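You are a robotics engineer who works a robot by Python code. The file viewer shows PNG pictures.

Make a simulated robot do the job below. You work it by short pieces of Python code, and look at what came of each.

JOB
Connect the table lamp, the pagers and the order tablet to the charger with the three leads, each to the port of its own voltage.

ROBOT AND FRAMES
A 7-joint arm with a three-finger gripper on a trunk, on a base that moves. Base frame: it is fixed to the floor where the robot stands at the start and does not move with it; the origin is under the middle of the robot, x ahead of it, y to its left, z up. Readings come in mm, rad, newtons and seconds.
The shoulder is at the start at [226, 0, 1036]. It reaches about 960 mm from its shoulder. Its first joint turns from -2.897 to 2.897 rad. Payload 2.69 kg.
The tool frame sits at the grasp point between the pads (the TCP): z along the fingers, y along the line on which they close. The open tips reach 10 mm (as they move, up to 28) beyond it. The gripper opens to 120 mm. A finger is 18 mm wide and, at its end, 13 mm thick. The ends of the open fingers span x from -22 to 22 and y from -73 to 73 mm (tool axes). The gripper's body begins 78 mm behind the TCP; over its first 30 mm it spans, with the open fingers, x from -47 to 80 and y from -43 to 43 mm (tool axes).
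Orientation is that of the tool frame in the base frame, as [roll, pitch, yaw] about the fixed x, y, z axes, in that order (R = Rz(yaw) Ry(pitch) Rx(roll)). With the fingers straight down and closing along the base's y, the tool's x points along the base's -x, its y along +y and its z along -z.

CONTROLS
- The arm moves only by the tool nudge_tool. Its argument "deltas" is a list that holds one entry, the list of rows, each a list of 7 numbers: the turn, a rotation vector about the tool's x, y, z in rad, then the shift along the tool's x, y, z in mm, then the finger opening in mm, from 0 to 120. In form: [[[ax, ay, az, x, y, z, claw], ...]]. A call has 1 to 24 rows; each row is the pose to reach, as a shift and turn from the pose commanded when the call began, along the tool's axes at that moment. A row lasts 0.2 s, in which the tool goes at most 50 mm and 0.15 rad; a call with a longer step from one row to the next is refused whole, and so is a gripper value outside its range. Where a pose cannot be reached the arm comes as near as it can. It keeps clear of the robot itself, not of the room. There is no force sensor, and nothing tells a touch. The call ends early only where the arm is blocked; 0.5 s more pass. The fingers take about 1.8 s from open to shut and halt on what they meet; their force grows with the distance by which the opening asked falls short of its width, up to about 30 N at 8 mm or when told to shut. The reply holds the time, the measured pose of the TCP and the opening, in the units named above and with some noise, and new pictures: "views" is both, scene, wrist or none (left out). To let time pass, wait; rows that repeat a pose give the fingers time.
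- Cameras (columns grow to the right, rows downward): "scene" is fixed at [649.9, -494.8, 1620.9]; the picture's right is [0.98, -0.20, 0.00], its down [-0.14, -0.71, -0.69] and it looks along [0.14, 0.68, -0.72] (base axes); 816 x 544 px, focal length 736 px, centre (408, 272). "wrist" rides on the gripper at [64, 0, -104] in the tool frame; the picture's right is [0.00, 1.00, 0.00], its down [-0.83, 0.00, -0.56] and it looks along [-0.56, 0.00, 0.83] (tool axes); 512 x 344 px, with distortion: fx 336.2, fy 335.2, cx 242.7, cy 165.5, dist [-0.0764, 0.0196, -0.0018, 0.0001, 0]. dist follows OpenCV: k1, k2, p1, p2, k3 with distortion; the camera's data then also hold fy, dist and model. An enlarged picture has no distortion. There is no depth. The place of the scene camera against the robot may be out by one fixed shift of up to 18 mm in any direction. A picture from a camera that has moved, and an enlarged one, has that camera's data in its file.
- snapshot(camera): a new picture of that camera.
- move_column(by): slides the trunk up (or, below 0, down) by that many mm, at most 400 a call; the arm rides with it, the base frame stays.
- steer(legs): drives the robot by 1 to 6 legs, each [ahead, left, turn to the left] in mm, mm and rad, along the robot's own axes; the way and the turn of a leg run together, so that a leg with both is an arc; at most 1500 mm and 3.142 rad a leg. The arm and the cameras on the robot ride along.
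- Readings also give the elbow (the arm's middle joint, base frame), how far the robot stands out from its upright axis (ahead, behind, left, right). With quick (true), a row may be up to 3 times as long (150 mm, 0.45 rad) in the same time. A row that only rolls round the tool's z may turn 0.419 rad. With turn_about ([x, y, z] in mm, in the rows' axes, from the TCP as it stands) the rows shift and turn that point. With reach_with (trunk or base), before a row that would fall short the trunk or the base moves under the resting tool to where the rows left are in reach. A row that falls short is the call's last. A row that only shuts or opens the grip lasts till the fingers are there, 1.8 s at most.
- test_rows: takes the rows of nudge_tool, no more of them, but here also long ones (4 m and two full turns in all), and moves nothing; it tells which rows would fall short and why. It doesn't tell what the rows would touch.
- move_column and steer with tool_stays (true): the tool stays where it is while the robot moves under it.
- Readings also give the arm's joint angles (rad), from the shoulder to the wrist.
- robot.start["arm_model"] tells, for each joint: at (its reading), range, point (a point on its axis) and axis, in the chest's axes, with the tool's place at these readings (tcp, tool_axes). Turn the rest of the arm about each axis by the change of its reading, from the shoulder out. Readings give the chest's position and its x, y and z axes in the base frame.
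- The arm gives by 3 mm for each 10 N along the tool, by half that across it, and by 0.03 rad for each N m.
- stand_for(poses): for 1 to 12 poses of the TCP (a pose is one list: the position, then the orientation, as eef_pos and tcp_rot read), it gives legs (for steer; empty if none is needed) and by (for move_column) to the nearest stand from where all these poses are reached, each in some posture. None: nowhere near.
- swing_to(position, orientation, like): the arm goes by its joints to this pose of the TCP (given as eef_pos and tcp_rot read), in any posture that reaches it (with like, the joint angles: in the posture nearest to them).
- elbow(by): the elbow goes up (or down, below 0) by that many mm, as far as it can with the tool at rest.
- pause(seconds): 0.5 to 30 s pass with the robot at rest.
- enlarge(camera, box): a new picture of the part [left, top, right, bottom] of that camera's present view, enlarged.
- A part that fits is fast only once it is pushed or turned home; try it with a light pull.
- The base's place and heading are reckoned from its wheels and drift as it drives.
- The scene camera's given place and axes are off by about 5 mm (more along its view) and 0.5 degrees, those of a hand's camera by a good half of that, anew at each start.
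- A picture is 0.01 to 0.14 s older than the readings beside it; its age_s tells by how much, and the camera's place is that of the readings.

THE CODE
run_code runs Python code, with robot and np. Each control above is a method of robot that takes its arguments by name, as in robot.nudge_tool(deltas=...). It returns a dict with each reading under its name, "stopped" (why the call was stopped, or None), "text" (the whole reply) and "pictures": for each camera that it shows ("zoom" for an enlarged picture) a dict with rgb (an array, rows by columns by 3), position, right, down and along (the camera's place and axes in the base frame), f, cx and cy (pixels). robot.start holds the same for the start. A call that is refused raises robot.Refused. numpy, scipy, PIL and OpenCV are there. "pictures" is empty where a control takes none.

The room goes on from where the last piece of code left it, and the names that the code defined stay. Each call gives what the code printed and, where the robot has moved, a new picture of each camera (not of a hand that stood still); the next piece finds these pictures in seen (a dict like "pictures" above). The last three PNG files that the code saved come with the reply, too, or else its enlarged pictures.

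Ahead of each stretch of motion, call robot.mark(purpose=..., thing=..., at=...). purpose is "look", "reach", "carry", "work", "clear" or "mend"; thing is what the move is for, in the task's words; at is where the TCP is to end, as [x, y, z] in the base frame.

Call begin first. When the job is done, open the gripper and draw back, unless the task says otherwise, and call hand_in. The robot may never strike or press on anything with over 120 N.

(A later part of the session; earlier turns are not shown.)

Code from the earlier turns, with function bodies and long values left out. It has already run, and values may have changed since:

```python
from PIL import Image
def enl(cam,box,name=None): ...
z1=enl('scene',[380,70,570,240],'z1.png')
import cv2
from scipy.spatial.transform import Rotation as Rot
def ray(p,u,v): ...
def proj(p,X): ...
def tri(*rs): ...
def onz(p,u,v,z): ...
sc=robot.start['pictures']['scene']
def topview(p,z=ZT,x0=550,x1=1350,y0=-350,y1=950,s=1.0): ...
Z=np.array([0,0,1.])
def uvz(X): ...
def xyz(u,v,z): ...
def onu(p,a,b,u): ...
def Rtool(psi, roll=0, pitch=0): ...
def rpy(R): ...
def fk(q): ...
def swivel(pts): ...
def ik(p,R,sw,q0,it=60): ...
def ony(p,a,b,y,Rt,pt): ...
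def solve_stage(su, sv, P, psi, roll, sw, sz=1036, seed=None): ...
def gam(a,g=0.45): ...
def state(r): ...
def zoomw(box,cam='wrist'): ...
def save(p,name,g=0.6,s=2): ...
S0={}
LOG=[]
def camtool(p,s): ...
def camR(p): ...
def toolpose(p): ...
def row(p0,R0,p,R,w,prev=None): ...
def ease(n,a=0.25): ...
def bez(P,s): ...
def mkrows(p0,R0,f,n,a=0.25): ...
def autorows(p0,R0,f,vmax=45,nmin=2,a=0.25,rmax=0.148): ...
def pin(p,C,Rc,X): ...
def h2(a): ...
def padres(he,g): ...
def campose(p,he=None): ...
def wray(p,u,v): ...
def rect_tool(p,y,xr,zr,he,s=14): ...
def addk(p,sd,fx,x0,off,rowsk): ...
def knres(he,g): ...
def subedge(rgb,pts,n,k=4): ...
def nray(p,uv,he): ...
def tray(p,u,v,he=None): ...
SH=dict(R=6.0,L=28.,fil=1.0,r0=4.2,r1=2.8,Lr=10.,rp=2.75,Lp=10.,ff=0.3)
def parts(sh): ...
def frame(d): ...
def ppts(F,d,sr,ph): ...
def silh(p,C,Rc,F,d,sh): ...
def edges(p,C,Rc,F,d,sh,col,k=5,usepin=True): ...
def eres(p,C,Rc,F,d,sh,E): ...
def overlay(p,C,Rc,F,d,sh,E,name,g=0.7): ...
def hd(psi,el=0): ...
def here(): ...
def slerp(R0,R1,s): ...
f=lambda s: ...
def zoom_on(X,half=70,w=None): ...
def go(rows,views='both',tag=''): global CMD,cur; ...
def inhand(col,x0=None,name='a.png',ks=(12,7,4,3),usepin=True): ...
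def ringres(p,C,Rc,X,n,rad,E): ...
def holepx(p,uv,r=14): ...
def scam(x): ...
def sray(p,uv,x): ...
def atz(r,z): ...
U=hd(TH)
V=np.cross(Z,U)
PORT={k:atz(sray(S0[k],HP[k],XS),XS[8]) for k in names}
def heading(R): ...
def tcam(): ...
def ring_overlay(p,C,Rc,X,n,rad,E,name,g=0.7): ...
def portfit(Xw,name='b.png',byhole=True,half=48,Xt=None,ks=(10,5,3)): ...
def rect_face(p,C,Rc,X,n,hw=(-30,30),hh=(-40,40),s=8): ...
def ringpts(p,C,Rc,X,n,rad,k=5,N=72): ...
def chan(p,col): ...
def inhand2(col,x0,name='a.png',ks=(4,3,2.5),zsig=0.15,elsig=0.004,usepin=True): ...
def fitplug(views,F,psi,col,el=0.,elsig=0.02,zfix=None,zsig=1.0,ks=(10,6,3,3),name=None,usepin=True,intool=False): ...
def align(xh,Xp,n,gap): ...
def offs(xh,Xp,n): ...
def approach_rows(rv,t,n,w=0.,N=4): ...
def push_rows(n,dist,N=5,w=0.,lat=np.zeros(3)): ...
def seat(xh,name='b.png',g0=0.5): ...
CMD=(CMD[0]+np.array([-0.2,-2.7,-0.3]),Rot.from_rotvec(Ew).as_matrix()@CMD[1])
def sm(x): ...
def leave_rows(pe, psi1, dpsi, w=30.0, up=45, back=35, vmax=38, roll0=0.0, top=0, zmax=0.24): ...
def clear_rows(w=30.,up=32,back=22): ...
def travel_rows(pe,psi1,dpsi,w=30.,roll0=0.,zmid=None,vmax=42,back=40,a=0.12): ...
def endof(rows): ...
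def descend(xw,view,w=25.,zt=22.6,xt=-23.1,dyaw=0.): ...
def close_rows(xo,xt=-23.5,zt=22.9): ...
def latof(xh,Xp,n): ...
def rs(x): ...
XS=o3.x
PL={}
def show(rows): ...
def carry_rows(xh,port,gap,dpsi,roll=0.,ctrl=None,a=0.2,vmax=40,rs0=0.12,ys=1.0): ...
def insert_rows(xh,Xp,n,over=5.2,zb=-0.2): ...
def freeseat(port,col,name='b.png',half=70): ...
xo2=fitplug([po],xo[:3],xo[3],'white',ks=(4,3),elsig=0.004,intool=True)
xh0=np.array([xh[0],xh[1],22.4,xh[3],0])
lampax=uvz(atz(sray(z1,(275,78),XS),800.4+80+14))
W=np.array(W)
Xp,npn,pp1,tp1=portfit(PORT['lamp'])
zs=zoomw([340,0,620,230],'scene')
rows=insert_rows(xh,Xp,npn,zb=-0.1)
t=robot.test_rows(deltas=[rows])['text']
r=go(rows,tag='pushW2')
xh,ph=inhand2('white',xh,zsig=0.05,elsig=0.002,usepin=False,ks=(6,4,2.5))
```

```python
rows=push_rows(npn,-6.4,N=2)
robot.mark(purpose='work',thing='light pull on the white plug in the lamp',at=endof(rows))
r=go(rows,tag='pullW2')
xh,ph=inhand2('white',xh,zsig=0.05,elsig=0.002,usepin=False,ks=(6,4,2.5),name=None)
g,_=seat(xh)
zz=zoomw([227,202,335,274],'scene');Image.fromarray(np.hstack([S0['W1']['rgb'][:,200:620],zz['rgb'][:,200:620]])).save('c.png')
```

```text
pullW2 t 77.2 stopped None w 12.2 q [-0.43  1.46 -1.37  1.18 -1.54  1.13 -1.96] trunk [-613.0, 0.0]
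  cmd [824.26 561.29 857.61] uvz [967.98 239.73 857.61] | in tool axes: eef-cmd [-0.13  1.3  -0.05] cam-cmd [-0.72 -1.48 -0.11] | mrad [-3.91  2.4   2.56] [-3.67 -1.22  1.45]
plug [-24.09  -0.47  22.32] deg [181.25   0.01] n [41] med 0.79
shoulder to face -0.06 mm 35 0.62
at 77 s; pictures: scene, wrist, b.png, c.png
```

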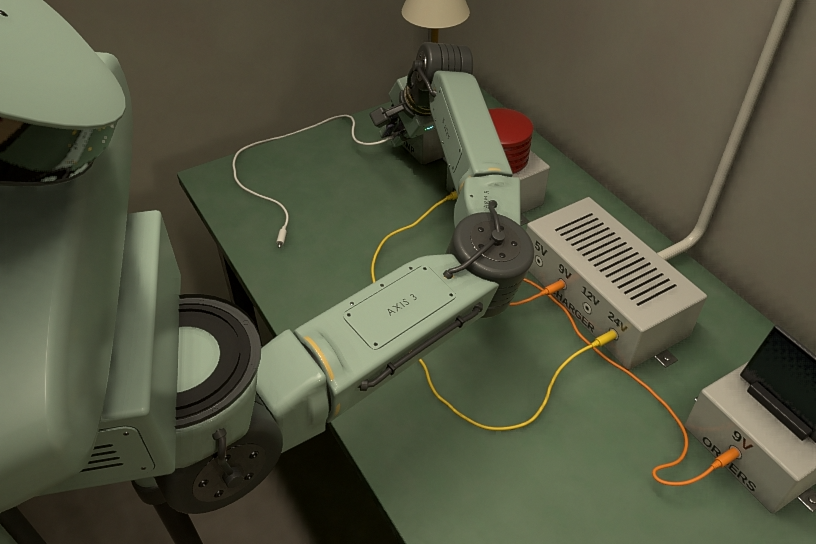

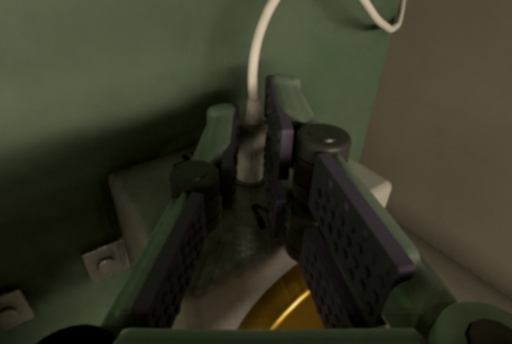

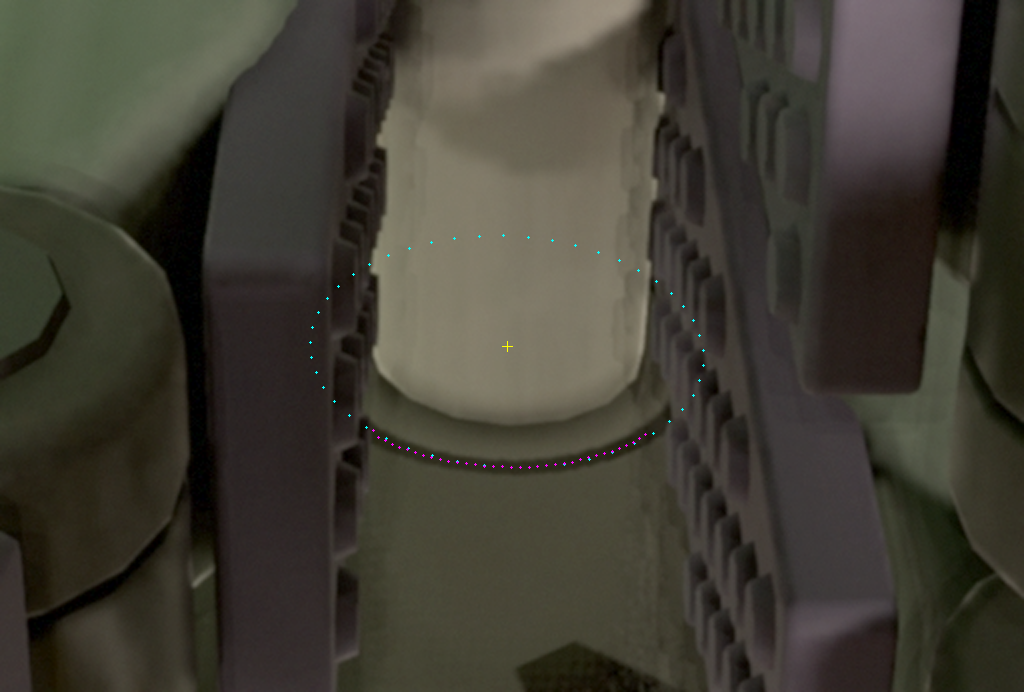

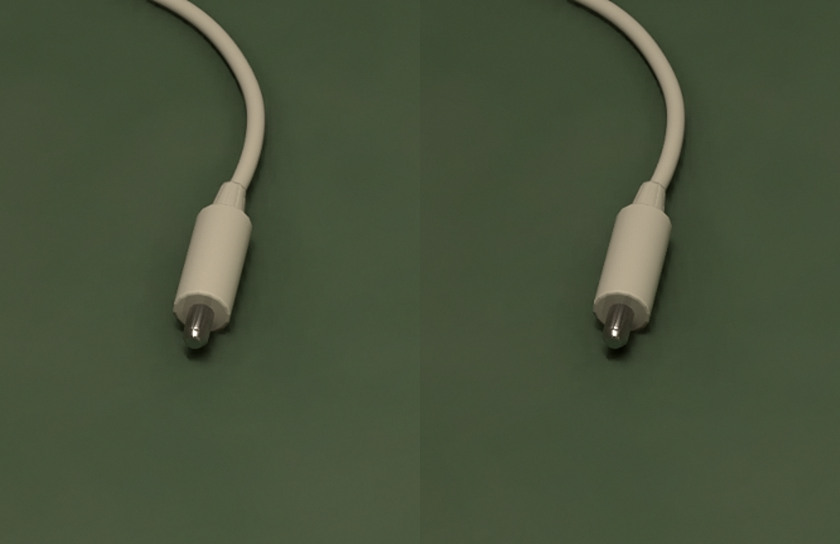

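```python
rows=clear_rows()
robot.mark(purpose='clear',thing='white plug in the table lamp',at=endof(rows))
r=go(rows,tag='clearW2')
_=freeseat(xyz(992.3,252.5,839.5),'white','b.png')
x=PL['W1'];pe=x[:3]-23.6*hd(x[3]);pe[2]=855
rows=travel_rows(pe,x[3],-2.0,a=0.2,zmid=912,back=80,roll0=np.radians(35));show(rows)
W=np.array([uvz(CMD[0]+CMD[1]@np.array(r_[3:6])-235*(CMD[1]@Rot.from_rotvec(r_[:3]).as_matrix())[:,2]) for r_ in rows])
dmin=np.linalg.norm(W[:,:2]-lampax[:2],axis=1).min();print('wrist to lamp axis',dmin)
t=robot.test_rows(deltas=[rows])['text'];print(len(rows),t)
if t.startswith('every') and dmin>170:
    robot.mark(purpose='reach',thing='white lead, second plug',at=endof(rows))
    r=go(rows,tag='hoverW1');print(r['elbow'])
    VW=zoom_on(x[:3]-14*hd(x[3]),78);xw=fitplug([VW],x[:3],x[3],'white',ks=(25,14,6,3,3),name='a.png',elsig=0.004)
```

```text
clearW2 t 78.9 stopped None w 30.2 q [-0.36  1.49 -1.36  1.32 -1.54  1.16 -1.87] trunk [-613.0, 0.0]
  cmd [809.79 536.35 883.82] uvz [945.74 221.38 883.82] | in tool axes: eef-cmd [0.77 1.08 0.76] cam-cmd [-0.61  0.33  1.33] | mrad [ 3.13 -1.19  2.48] [3.18 0.49 5.33]
plug [843.26 582.82 839.14] deg [20.43 -0.38] n [63] med 0.38
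free seat: ring minus shoulder (u,v,z) [ 0.07 -0.16 -0.  ] 107
[[942. 933. 920. 902. 883. 864. 844. 825. 806. 788. 770. 755. 741. 729. 719. 712. 709. 708. 708.]
 [221. 221. 220. 217. 214. 210. 205. 200. 194. 189. 184. 178. 174. 170. 166. 164. 162. 162. 162.]
 [885. 888. 891. 895. 898. 900. 902. 902. 902. 901. 898. 895. 891. 885. 878. 870. 863. 858. 855.]]
wrist to lamp axis 208.10050467730284
19 every row is in reach
hoverW1 t 83.1 stopped None w 30.2 q [-0.53  1.64 -1.48  1.76 -1.49  1.65  0.99] trunk [-613.0, 0.0]
  cmd [607.09 397.87 855.  ] uvz [707.54 162.01 855.  ] | in tool axes: eef-cmd [-0.13 -0.99 -1.9 ] cam-cmd [ 1.74 -1.01 -2.1 ] | mrad [ 2.6  -2.    2.61] [ 3.24 -1.48  2.76]
[818.6, 106.3, 1062.5]
plug [601.24 374.64 806.37] deg [-103.87    0.02] n [74] med 0.51
at 83 s; pictures: scene, wrist, b.png, a.png
```

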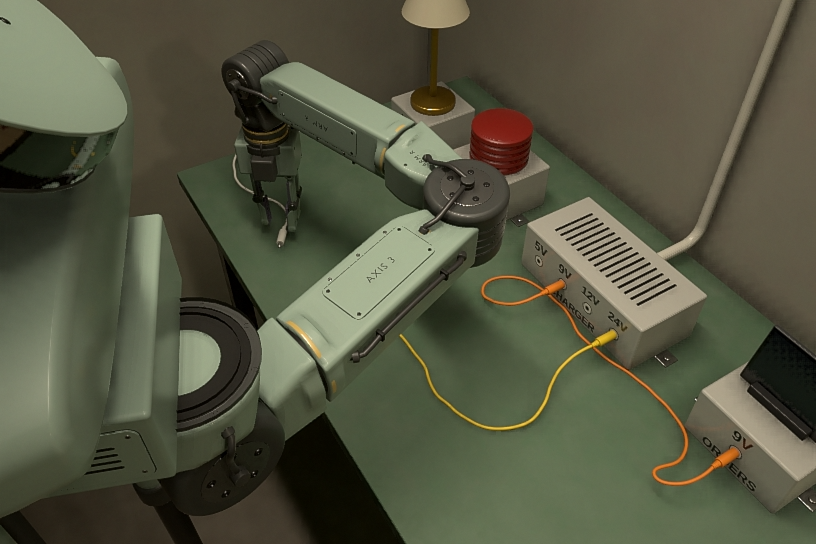

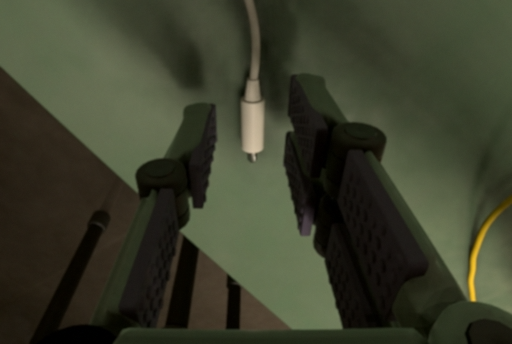

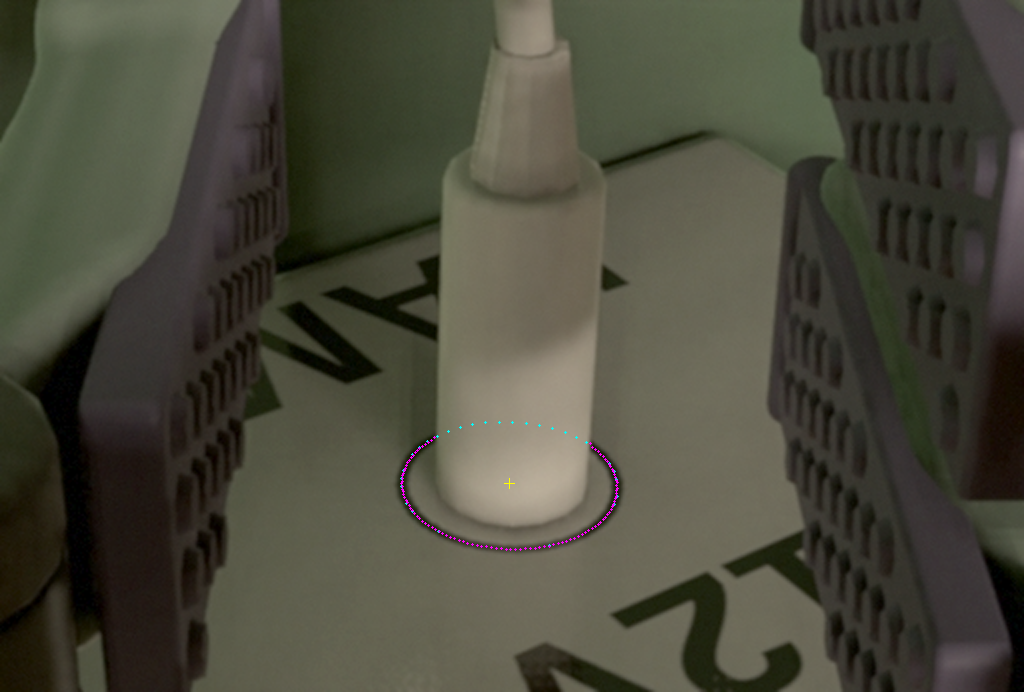

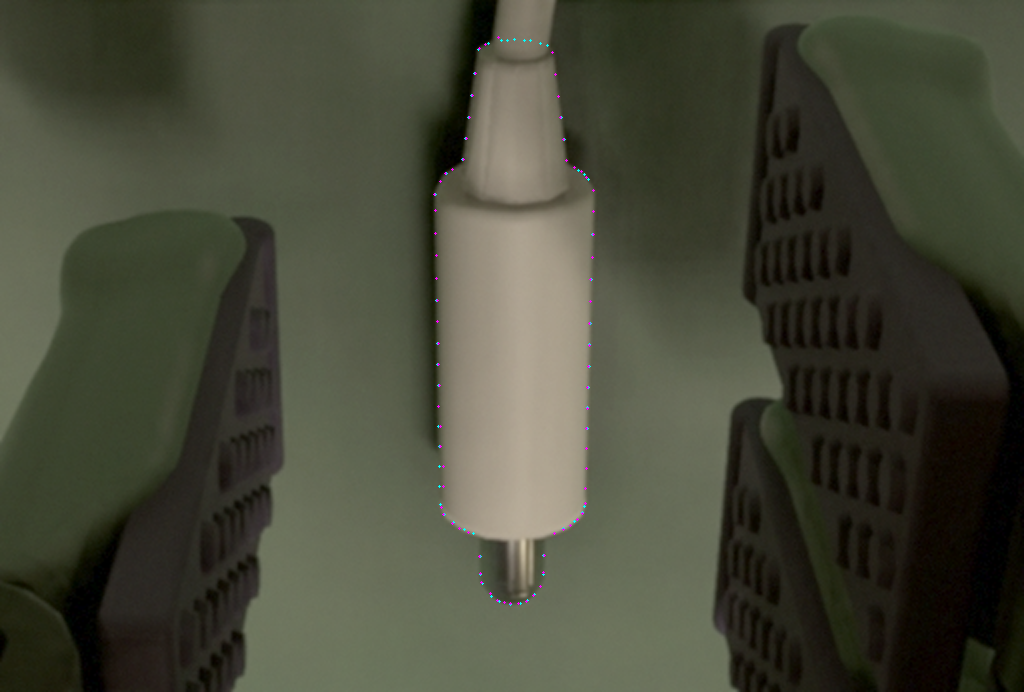

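```python
rows=descend(xw,VW,xt=-23.4,zt=22.2);print(rows[-1])
robot.mark(purpose='reach',thing='white lead, second plug',at=endof(rows))
r=go(rows,tag='downW1')
xo,po=inhand('white',np.array([-23.4,0,22.6,np.pi,0]),ks=(14,8,4,3))
xo2=fitplug([po],xo[:3],xo[3],'white',ks=(4,3),elsig=0.004,intool=True)
```

```text
plug in tool [-25.61   1.52  50.77]
[-0.002932056438144387, 0.0017149005255608083, -0.01894535572457882, -2.257270991782331, 1.0148894958751469, 28.52585935651974, 25.0]
downW1 t 84.2 stopped None w 24.2 q [-0.52  1.6  -1.52  1.78 -1.52  1.61  0.98] trunk [-613.0, 0.0]
  cmd [607.49 395.43 826.47] uvz [707.07 159.58 826.47] | in tool axes: eef-cmd [-0.05 -0.9  -2.03] cam-cmd [ 1.15 -0.84 -3.02] | mrad [ 5.54 -2.69  2.56] [ 5.75 -4.73  4.32]
plug [-23.01  -0.69  22.65] deg [179.94   0.31] n [78] med 0.39
plug [-23.15  -0.69  22.84] deg [179.95   0.09] n [73] med 0.41
at 84 s; pictures: scene, wrist, a.png
```

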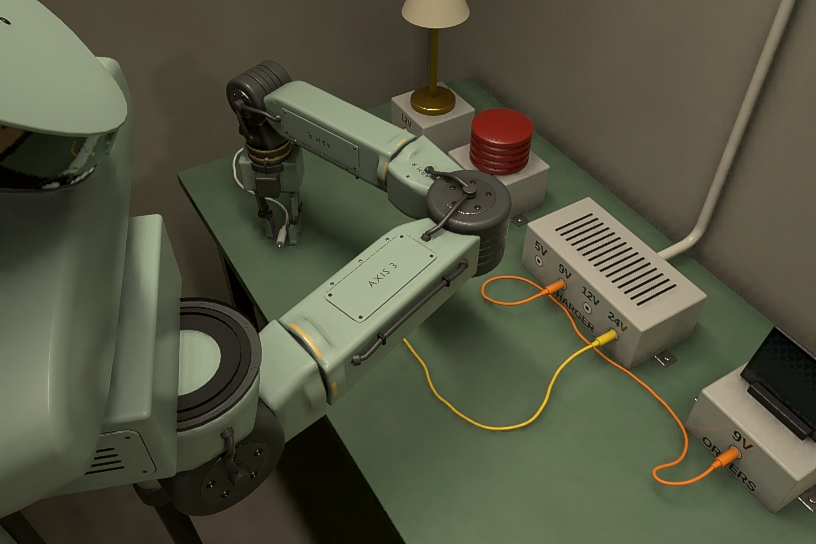

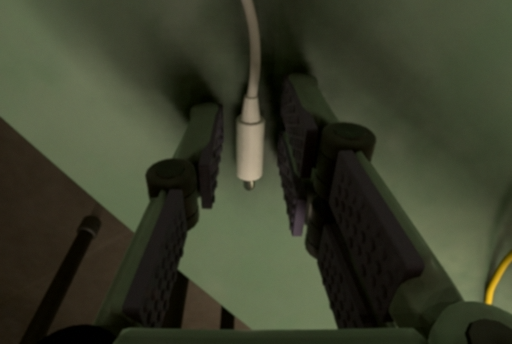

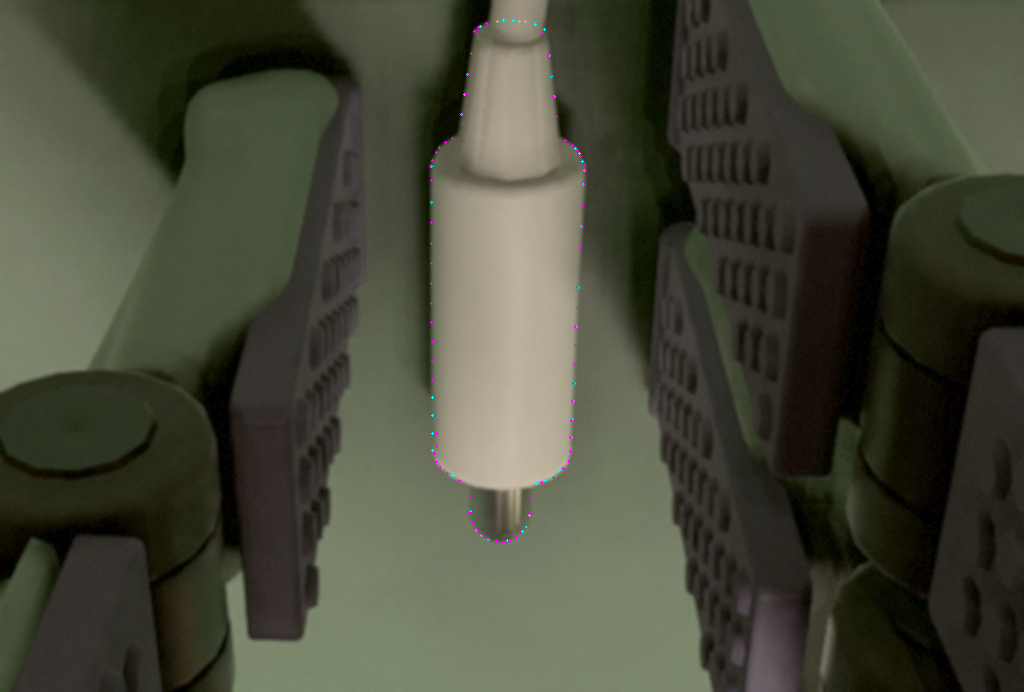

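```python
rows=close_rows(xo2,xt=-23.4,zt=22.8);print(rows)
robot.mark(purpose='reach',thing='white lead, second plug',at=endof(rows))
r=go(rows,tag='closeW1')
xh,_=inhand('white',np.array([-23.4,0,22.5,np.pi,0]),ks=(12,7,4,3),name=None)
xh0=np.array([xh[0],xh[1],22.3,xh[3],0]);xh,_=inhand2('white',xh0,zsig=0.15,elsig=0.003)
PORT['12']=xyz(994.4,-234.1,839.5)
rows,pe=carry_rows(xh,PORT['12']+Z*-1.8,13,2.0,ctrl=lambda p0,pe:[p0+Z*75,p0+Z*70+U*25-V*270,pe-U*200+Z*45-V*15,pe-U*70],a=0.2,ys=1.03,vmax=34);show(rows)
t=robot.test_rows(deltas=[rows[:24]])['text'];print(len(rows),t)
```

```text
[[0, 0, 0, 0, 0, 0, 0]]
closeW1 t 85.2 stopped None w 11.8 q [-0.52  1.6  -1.52  1.78 -1.52  1.61  0.97] trunk [-613.0, 0.0]
  cmd [607.49 395.43 826.47] uvz [707.07 159.58 826.47] | in tool axes: eef-cmd [-0.02 -0.8  -1.93] cam-cmd [ 1.03 -1.18 -2.51] | mrad [ 6.55 -1.69 -7.44] [ 7.13 -2.97 -4.3 ]
plug [-22.28  -0.21  21.64] deg [180.2    1.03] n [66] med 0.37
plug [-22.73  -0.16  22.22] deg [180.21   0.08] n [67] med 0.56
[[ 707.  707.  708.  709.  711.  714.  718.  723.  729.  735.  743.  752.  763.  774.  788.  802.  818.  836.  854.  873.  892.  912.  927.  938.  945.  949.]
 [ 159.  157.  151.  138.  116.   90.   60.   28.   -5.  -38.  -69.  -99. -126. -151. -172. -190. -205. -216. -224. -230. -233. -234. -235. -235. -234. -234.]
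 [ 831.  837.  846.  856.  866.  874.  880.  885.  888.  890.  891.  891.  891.  889.  887.  885.  881.  878.  874.  870.  866.  863.  861.  860.  860.  860.]]
26 every row is in reach
at 85 s; pictures: scene, wrist, a.png
```

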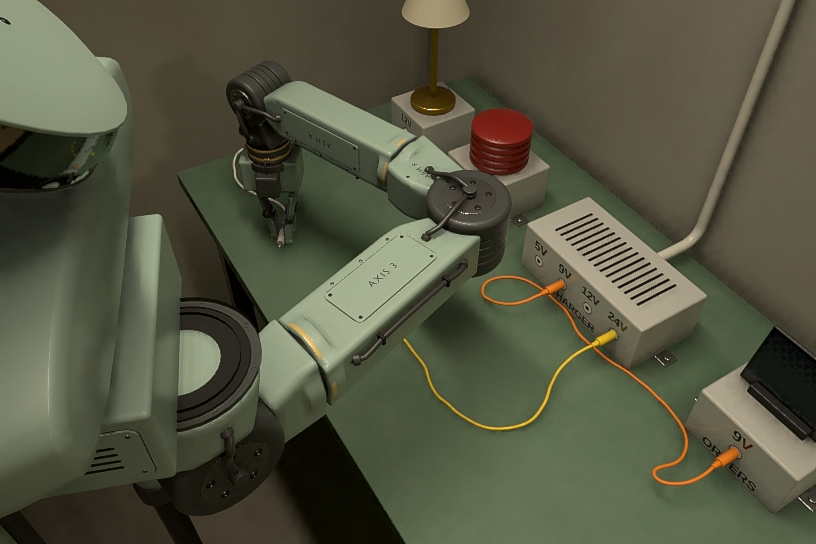

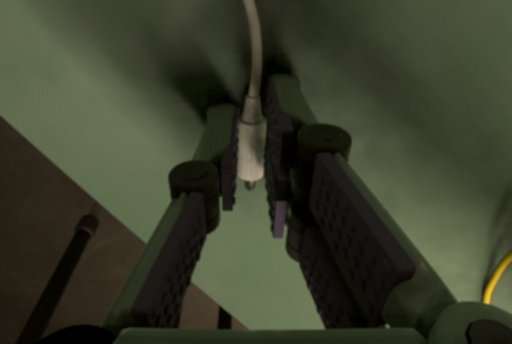

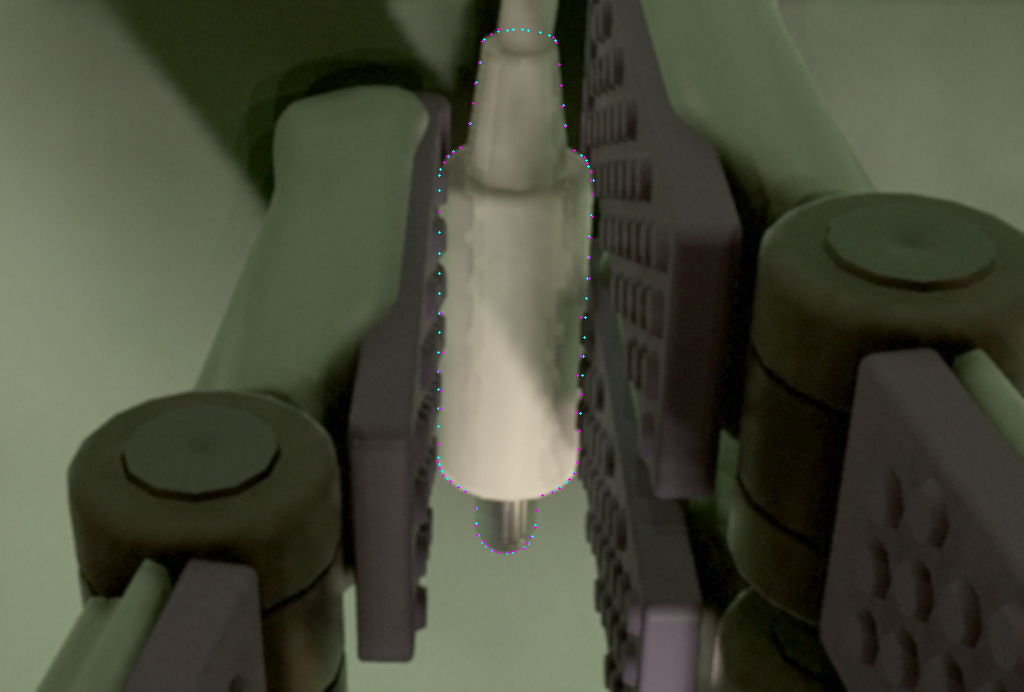

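```python
rows,pe=carry_rows(xh,PORT['12']+Z*-1.8,13,2.0,ctrl=lambda p0,pe:[p0+Z*85,p0+Z*70+U*60-V*250,pe-U*185+Z*45-V*15,pe-U*70],a=0.18,ys=1.03,vmax=38);show(rows)
t=robot.test_rows(deltas=[rows[:24]])['text'];print(len(rows),t)
if len(rows)<=24 and t.startswith('every'):
    robot.mark(purpose='carry',thing='white lead to the charger 12V port',at=endof(rows))
    r=go(rows,tag='carryW1');print(r['elbow'])
    Xp,npn,pp1,tp1=portfit(PORT['12'])
    xh,ph=inhand2('white',xh,zsig=0.05,elsig=0.002,ks=(6,4,2.5));gap=offs(xh,Xp,npn)
```

```text
[[ 707.  708.  710.  715.  720.  727.  735.  743.  752.  762.  772.  784.  797.  811.  827.  844.  862.  881.  901.  920.  935.  944.  949.]
 [ 159.  156.  146.  126.   99.   68.   34.   -2.  -38.  -73. -105. -135. -160. -182. -200. -214. -224. -230. -233. -234. -235. -234. -234.]
 [ 832.  842.  854.  866.  876.  883.  888.  892.  893.  894.  893.  891.  889.  886.  882.  878.  874.  869.  865.  862.  861.  860.  860.]]
23 every row is in reach
carryW1 t 90.1 stopped None w 11.8 q [ 0.46  1.61 -1.45  1.82 -1.5   1.68 -2.15] trunk [-613.0, 0.0]
  cmd [971.56 110.21 859.92] uvz [ 949.27 -234.41  859.92] | in tool axes: eef-cmd [-0.42  0.68  0.92] cam-cmd [ 0.44  1.73 -1.02] | mrad [-1.6   5.    2.41] [-1.45  5.71  3.71]
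[867.6, -234.5, 1055.0]
port in tool [-44.49  -0.8   21.54] n 64 med px 0.155 sd [0.07 0.01 0.08] | world [1012.12  127.08  839.14] [ 993.16 -232.7   839.14]
plug [-22.89  -0.33  22.22] deg [180.93   0.08] n [45] med 0.66
gap 12.21 port minus pin (y,z) [-0.11 -0.63] angle err deg [-0.4   0.06]
at 90 s; pictures: scene, wrist, b.png, a.png
```

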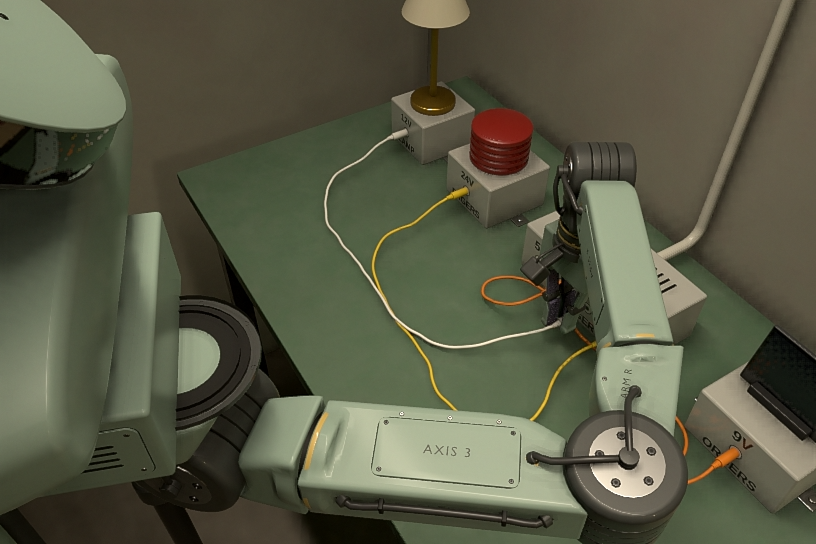

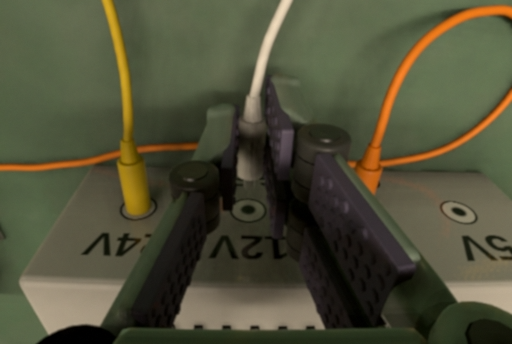

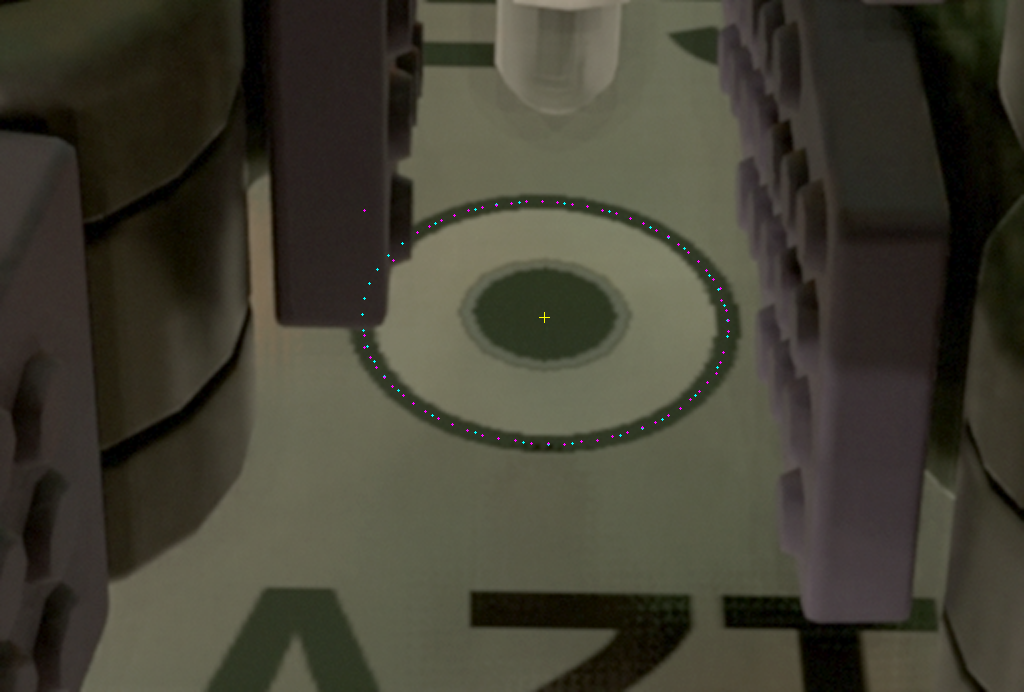

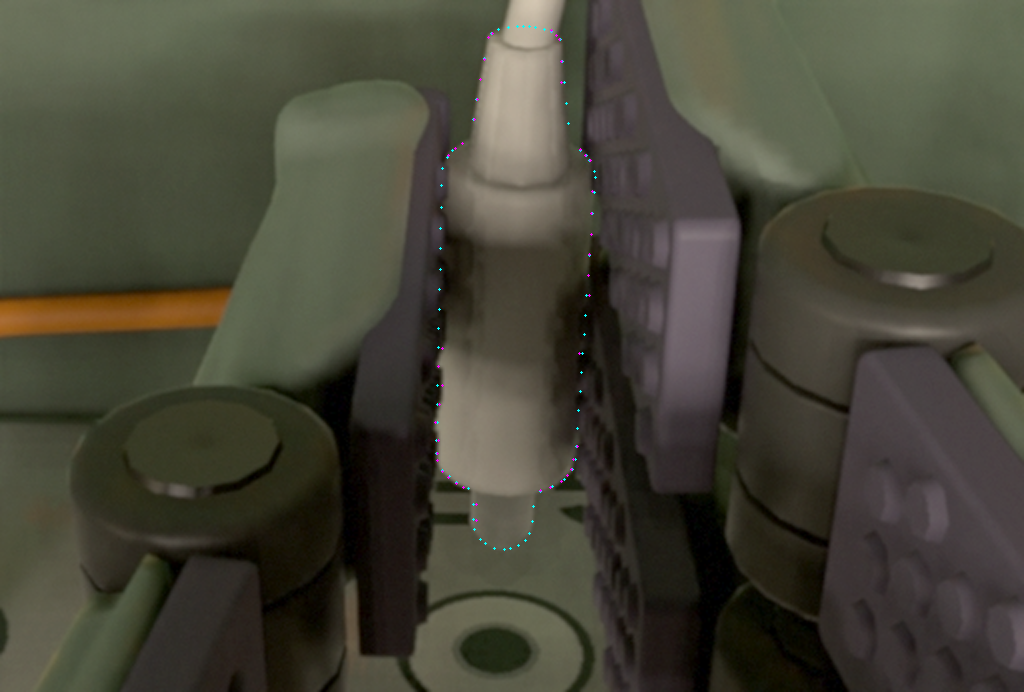

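```python
tip=xh[:3]+hd(xh[3],xh[4])*SH['Lp']
xv=xh.copy();xv[3]+=np.radians(0.3);xv[4]+=np.radians(0.45);xv[:3]=tip-hd(xv[3],xv[4])*SH['Lp']
rows=insert_rows(xv,Xp,npn,zb=-0.1,over=5.4);print(rows[-1]);t=robot.test_rows(deltas=[rows])['text'];print(t)
robot.mark(purpose='work',thing='white plug into the charger 12V port',at=endof(rows))
r=go(rows,tag='pushW1')
xh,ph=inhand2('white',xh,zsig=0.05,elsig=0.002,usepin=False,ks=(6,4,2.5))
g,_=seat(xh)
```

```text
[0.00028092133093729363, -0.014904404609275295, -0.0042051819712189496, -26.668187427572658, -0.7053593518310214, -0.39742921746738447, 0.0]
every row is in reach
pushW1 t 92.0 stopped None w 11.8 q [ 0.42  1.61 -1.46  1.74 -1.51  1.68 -2.2 ] trunk [-613.0, 0.0]
  cmd [996.62 119.35 860.31] uvz [ 975.95 -234.56  860.31] | in tool axes: eef-cmd [ 6.18  0.7  -1.38] cam-cmd [ 5.75  0.6  -2.82] | mrad [ 0.25 16.9  -4.4 ] [ 1.25 18.81 -4.24]
plug [-23.06  -0.41  22.22] deg [181.02   0.06] n [48] med 0.95
shoulder to face -0.08 mm 35 0.13
at 92 s; pictures: scene, wrist, a.png, b.png
```

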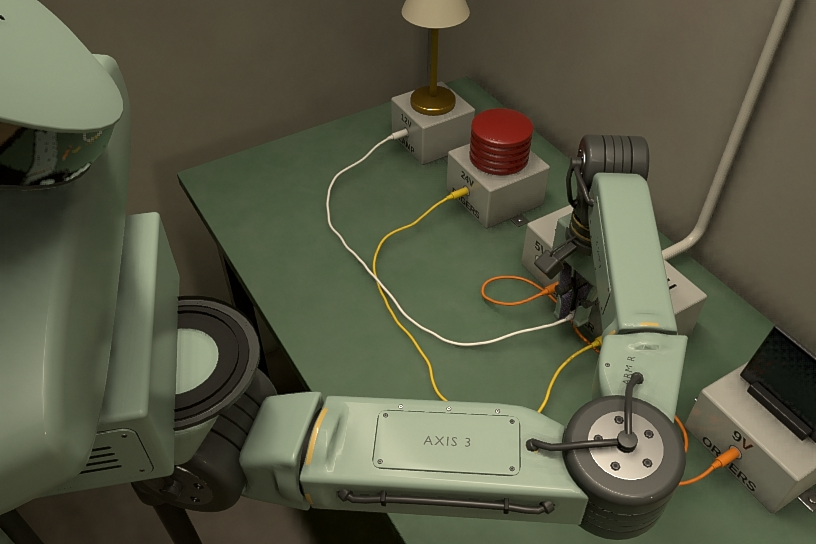

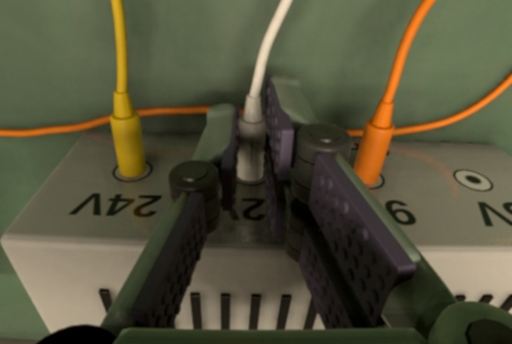

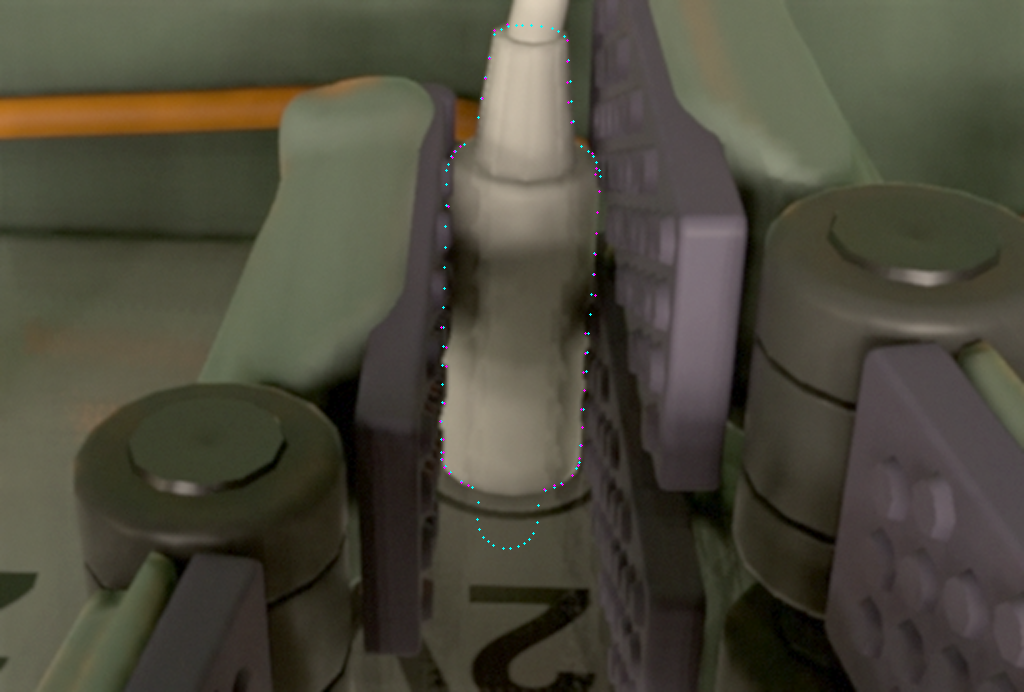

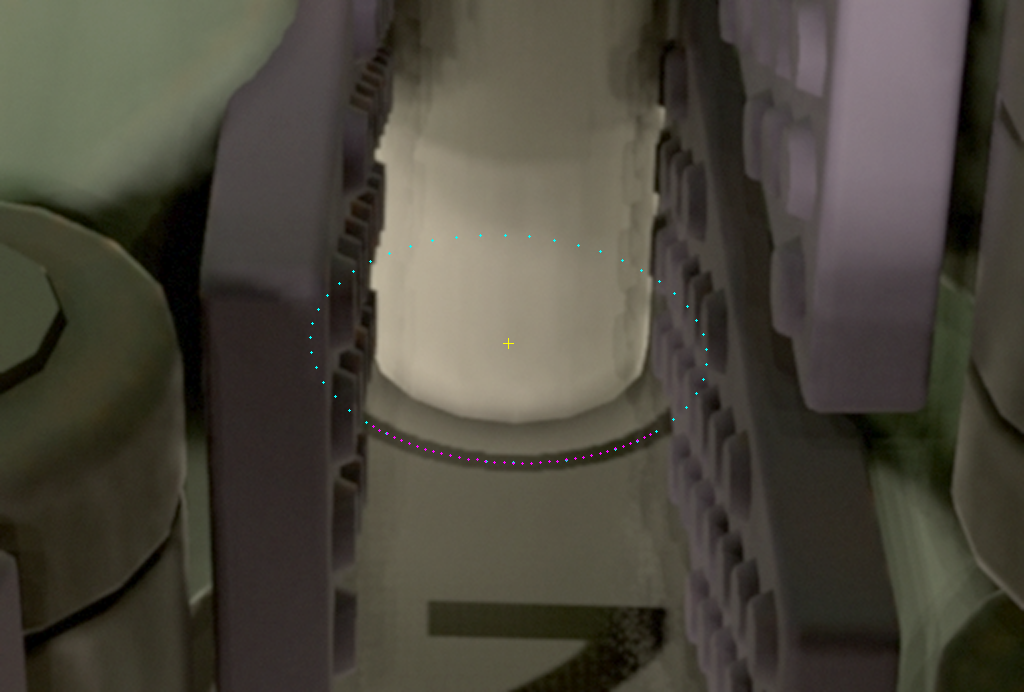

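```python
rows=push_rows(npn,-6.9,N=2)
robot.mark(purpose='work',thing='light pull on the white plug in the charger',at=endof(rows))
r=go(rows,tag='pullW1')
xh,ph=inhand2('white',xh,zsig=0.05,elsig=0.002,usepin=False,ks=(6,4,2.5),name=None)
g,_=seat(xh)
```

```text
pullW1 t 92.7 stopped None w 11.8 q [ 0.44  1.61 -1.46  1.76 -1.52  1.67 -2.19] trunk [-613.0, 0.0]
  cmd [990.17 116.9  860.17] uvz [ 969.05 -234.61  860.17] | in tool axes: eef-cmd [-0.17  0.58 -0.93] cam-cmd [-0.45 -0.6  -2.73] | mrad [-0.71 -1.1   0.61] [-0.95 -3.65  1.15]
plug [-22.98  -0.4   22.2 ] deg [181.     0.01] n [43] med 0.72
shoulder to face 0.09 mm 35 0.12
at 93 s; pictures: scene, wrist, b.png
```

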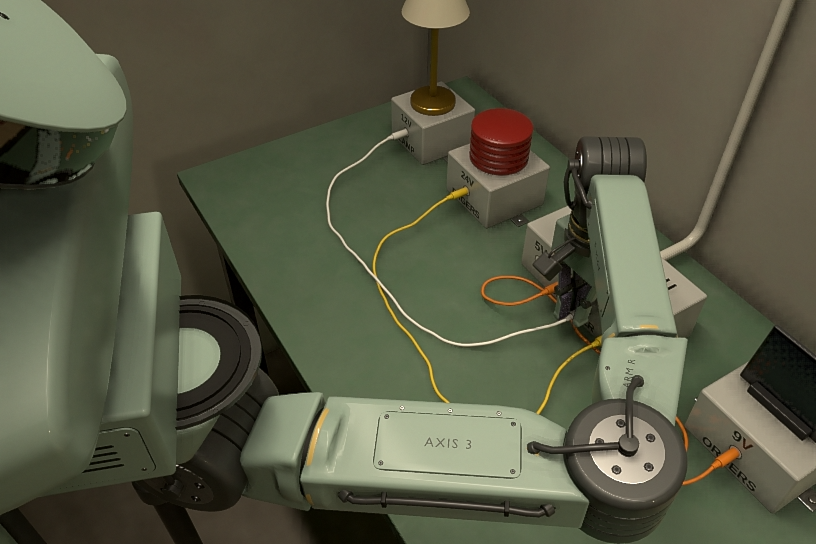

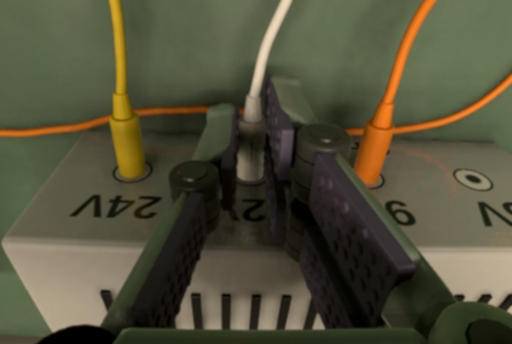

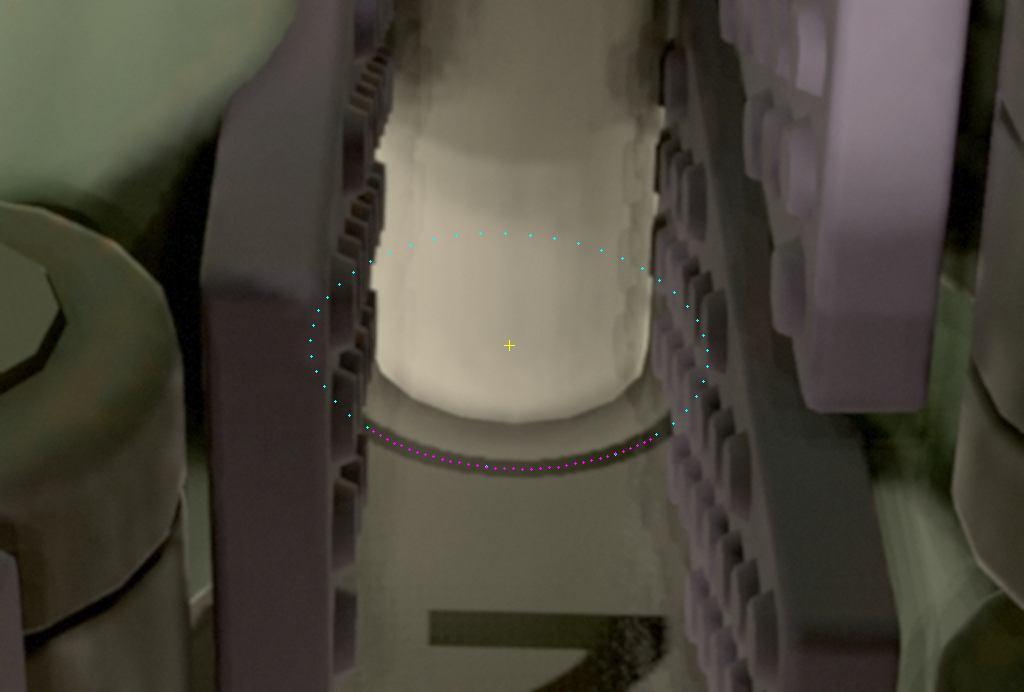

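```python
rows=clear_rows();p0,R0=CMD
pb=p0+R0@np.array(rows[-1][3:6]);pe=xyz(820,-200,1010)
for s in (0.14,0.32,0.5,0.68,0.83,0.94,1.0):
    rows.append(row(p0,R0,bez([pb,pb+Z*55-U*45,pe],s),R0,30+90*min(1,max(0,(s-0.14)/0.7))))
show(rows);t=robot.test_rows(deltas=[rows])['text'];print(t)
robot.mark(purpose='clear',thing='white plug in the charger',at=endof(rows))
r=go(rows,tag='away')
save(zoom_on(PORT['12']-U*15,85),'a.png',.8)
zs=zoomw([370,90,530,230],'scene');save(zs,'b.png',.8,1)
zs=zoomw([640,400,790,510],'scene');save(zs,'c.png',.8,1)
```

```text
[[ 969.  967.  958.  947.  933.  914.  892.  868.  847.  830.  820.]
 [-235. -235. -235. -235. -234. -231. -226. -219. -211. -204. -200.]
 [ 860.  868.  881.  892.  908.  928.  949.  971.  989. 1002. 1010.]]
every row is in reach
away t 95.8 stopped None w 119.9 q [ 0.55  1.87 -1.14  2.09 -1.11  1.77 -1.87] trunk [-613.0, 0.0]
  cmd [ 838.38   97.54 1010.  ] uvz [ 820. -200. 1010.] | in tool axes: eef-cmd [-1.79  0.11 -0.67] cam-cmd [-0.22 -0.97 -1.69] | mrad [ 1.26 -1.1  -1.39] [ 1.3  -1.94 -2.05]
at 96 s; pictures: scene, wrist, a.png, b.png, c.png
```

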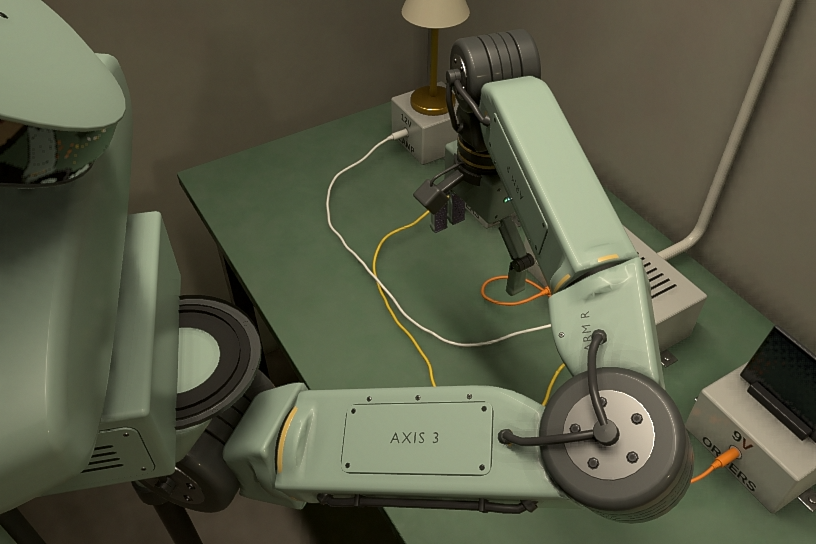

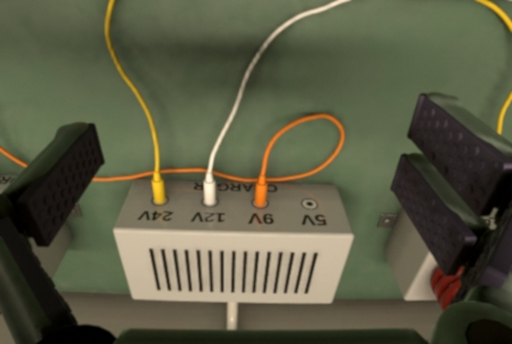

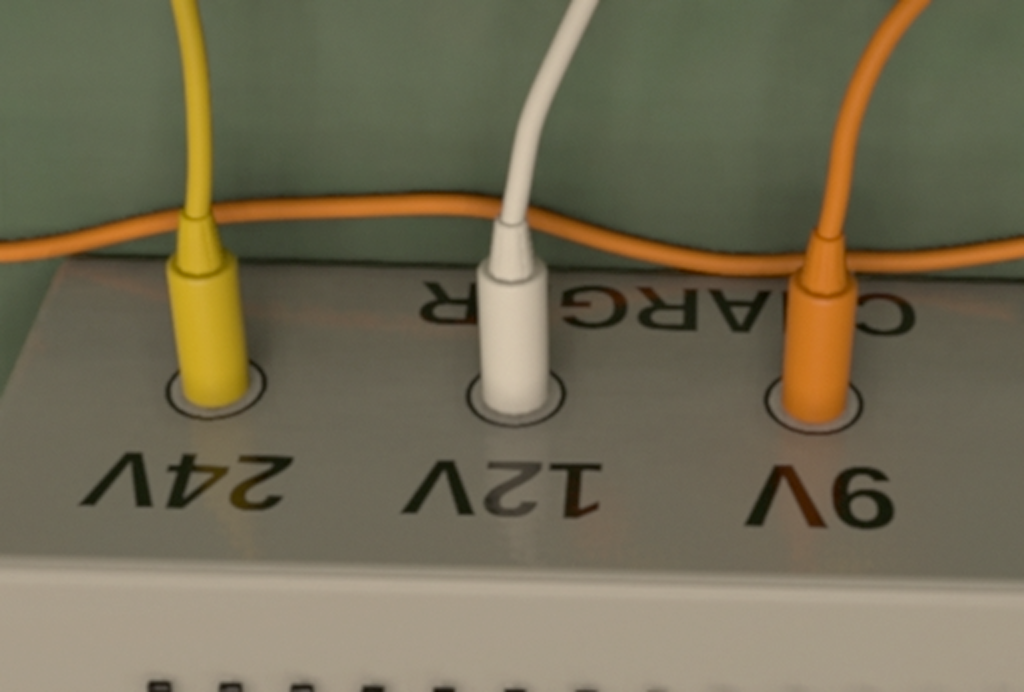

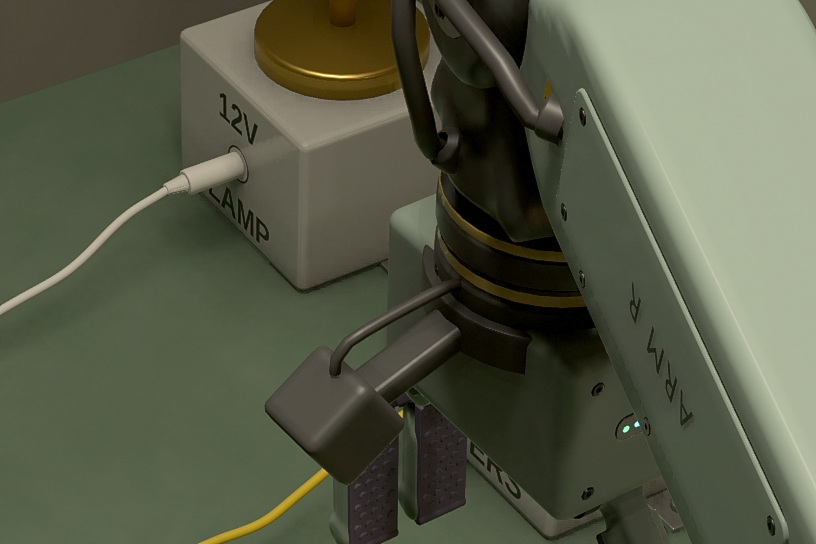

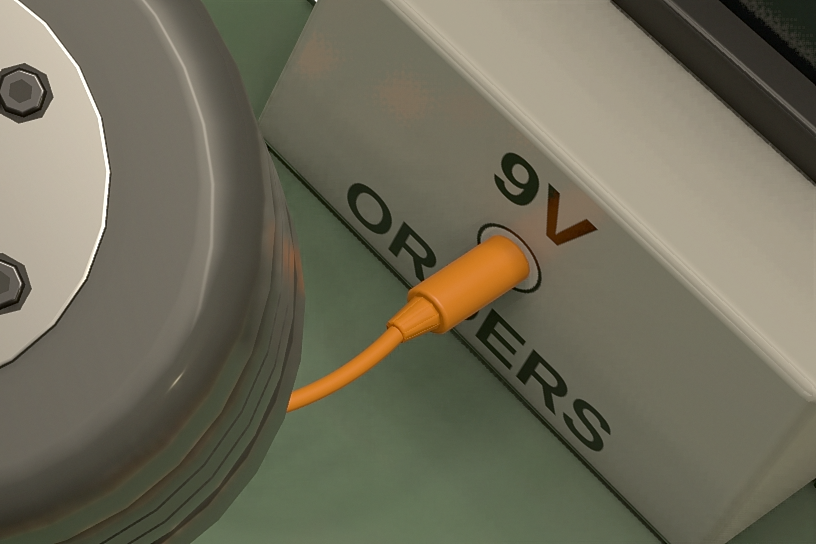

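```python
last=[r_ for tg,r_ in LOG if tg=='pullW1'][0]['pictures']['scene']['rgb']
a=np.hstack([sc['rgb'][0:235,370:560],last[0:235,370:560]])
Image.fromarray(cv2.resize(gam(a,.8),None,fx=3.4,fy=3.4,interpolation=cv2.INTER_CUBIC)).save('a.png')
print([(tg,r_['stopped']) for tg,r_ in LOG if r_['stopped']])
```

```text
[]
at 96 s; pictures: a.png
```

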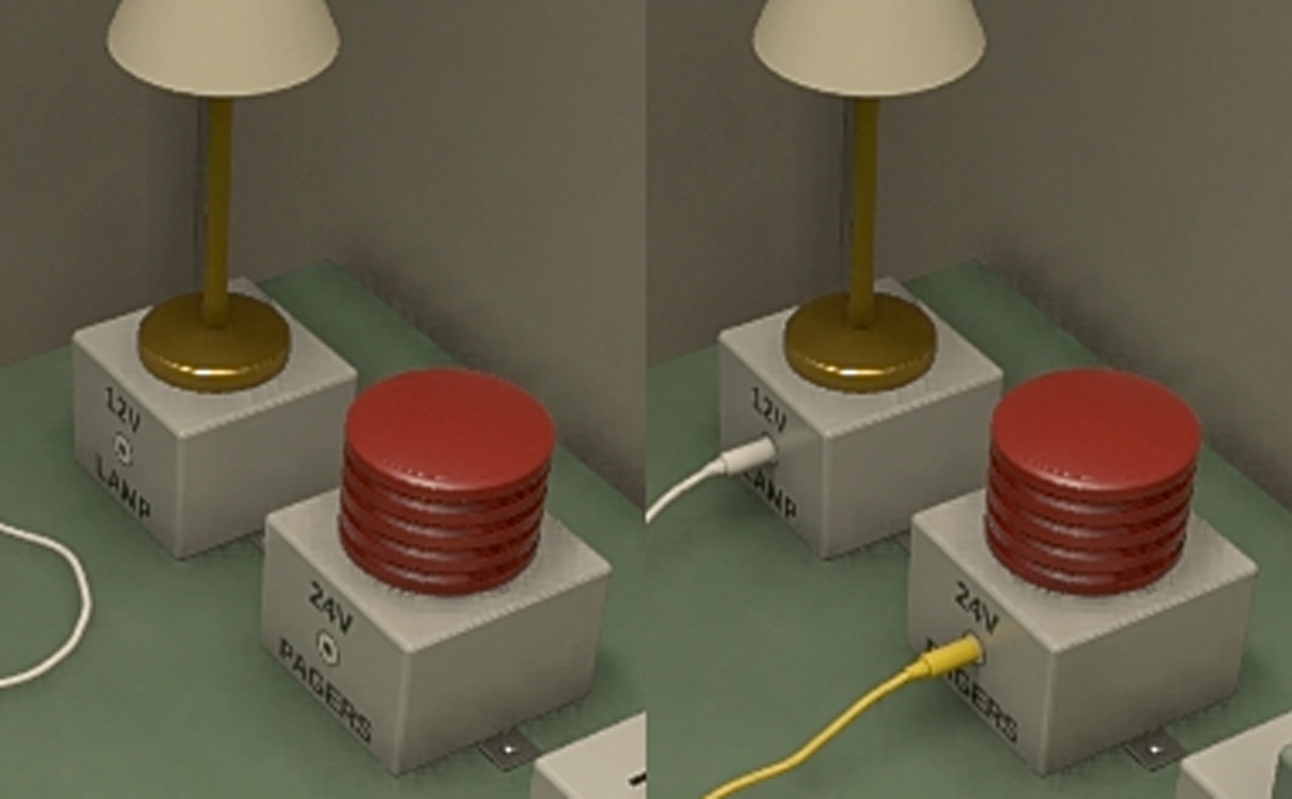

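Request:
hand_in()

```text
Handed in.
```

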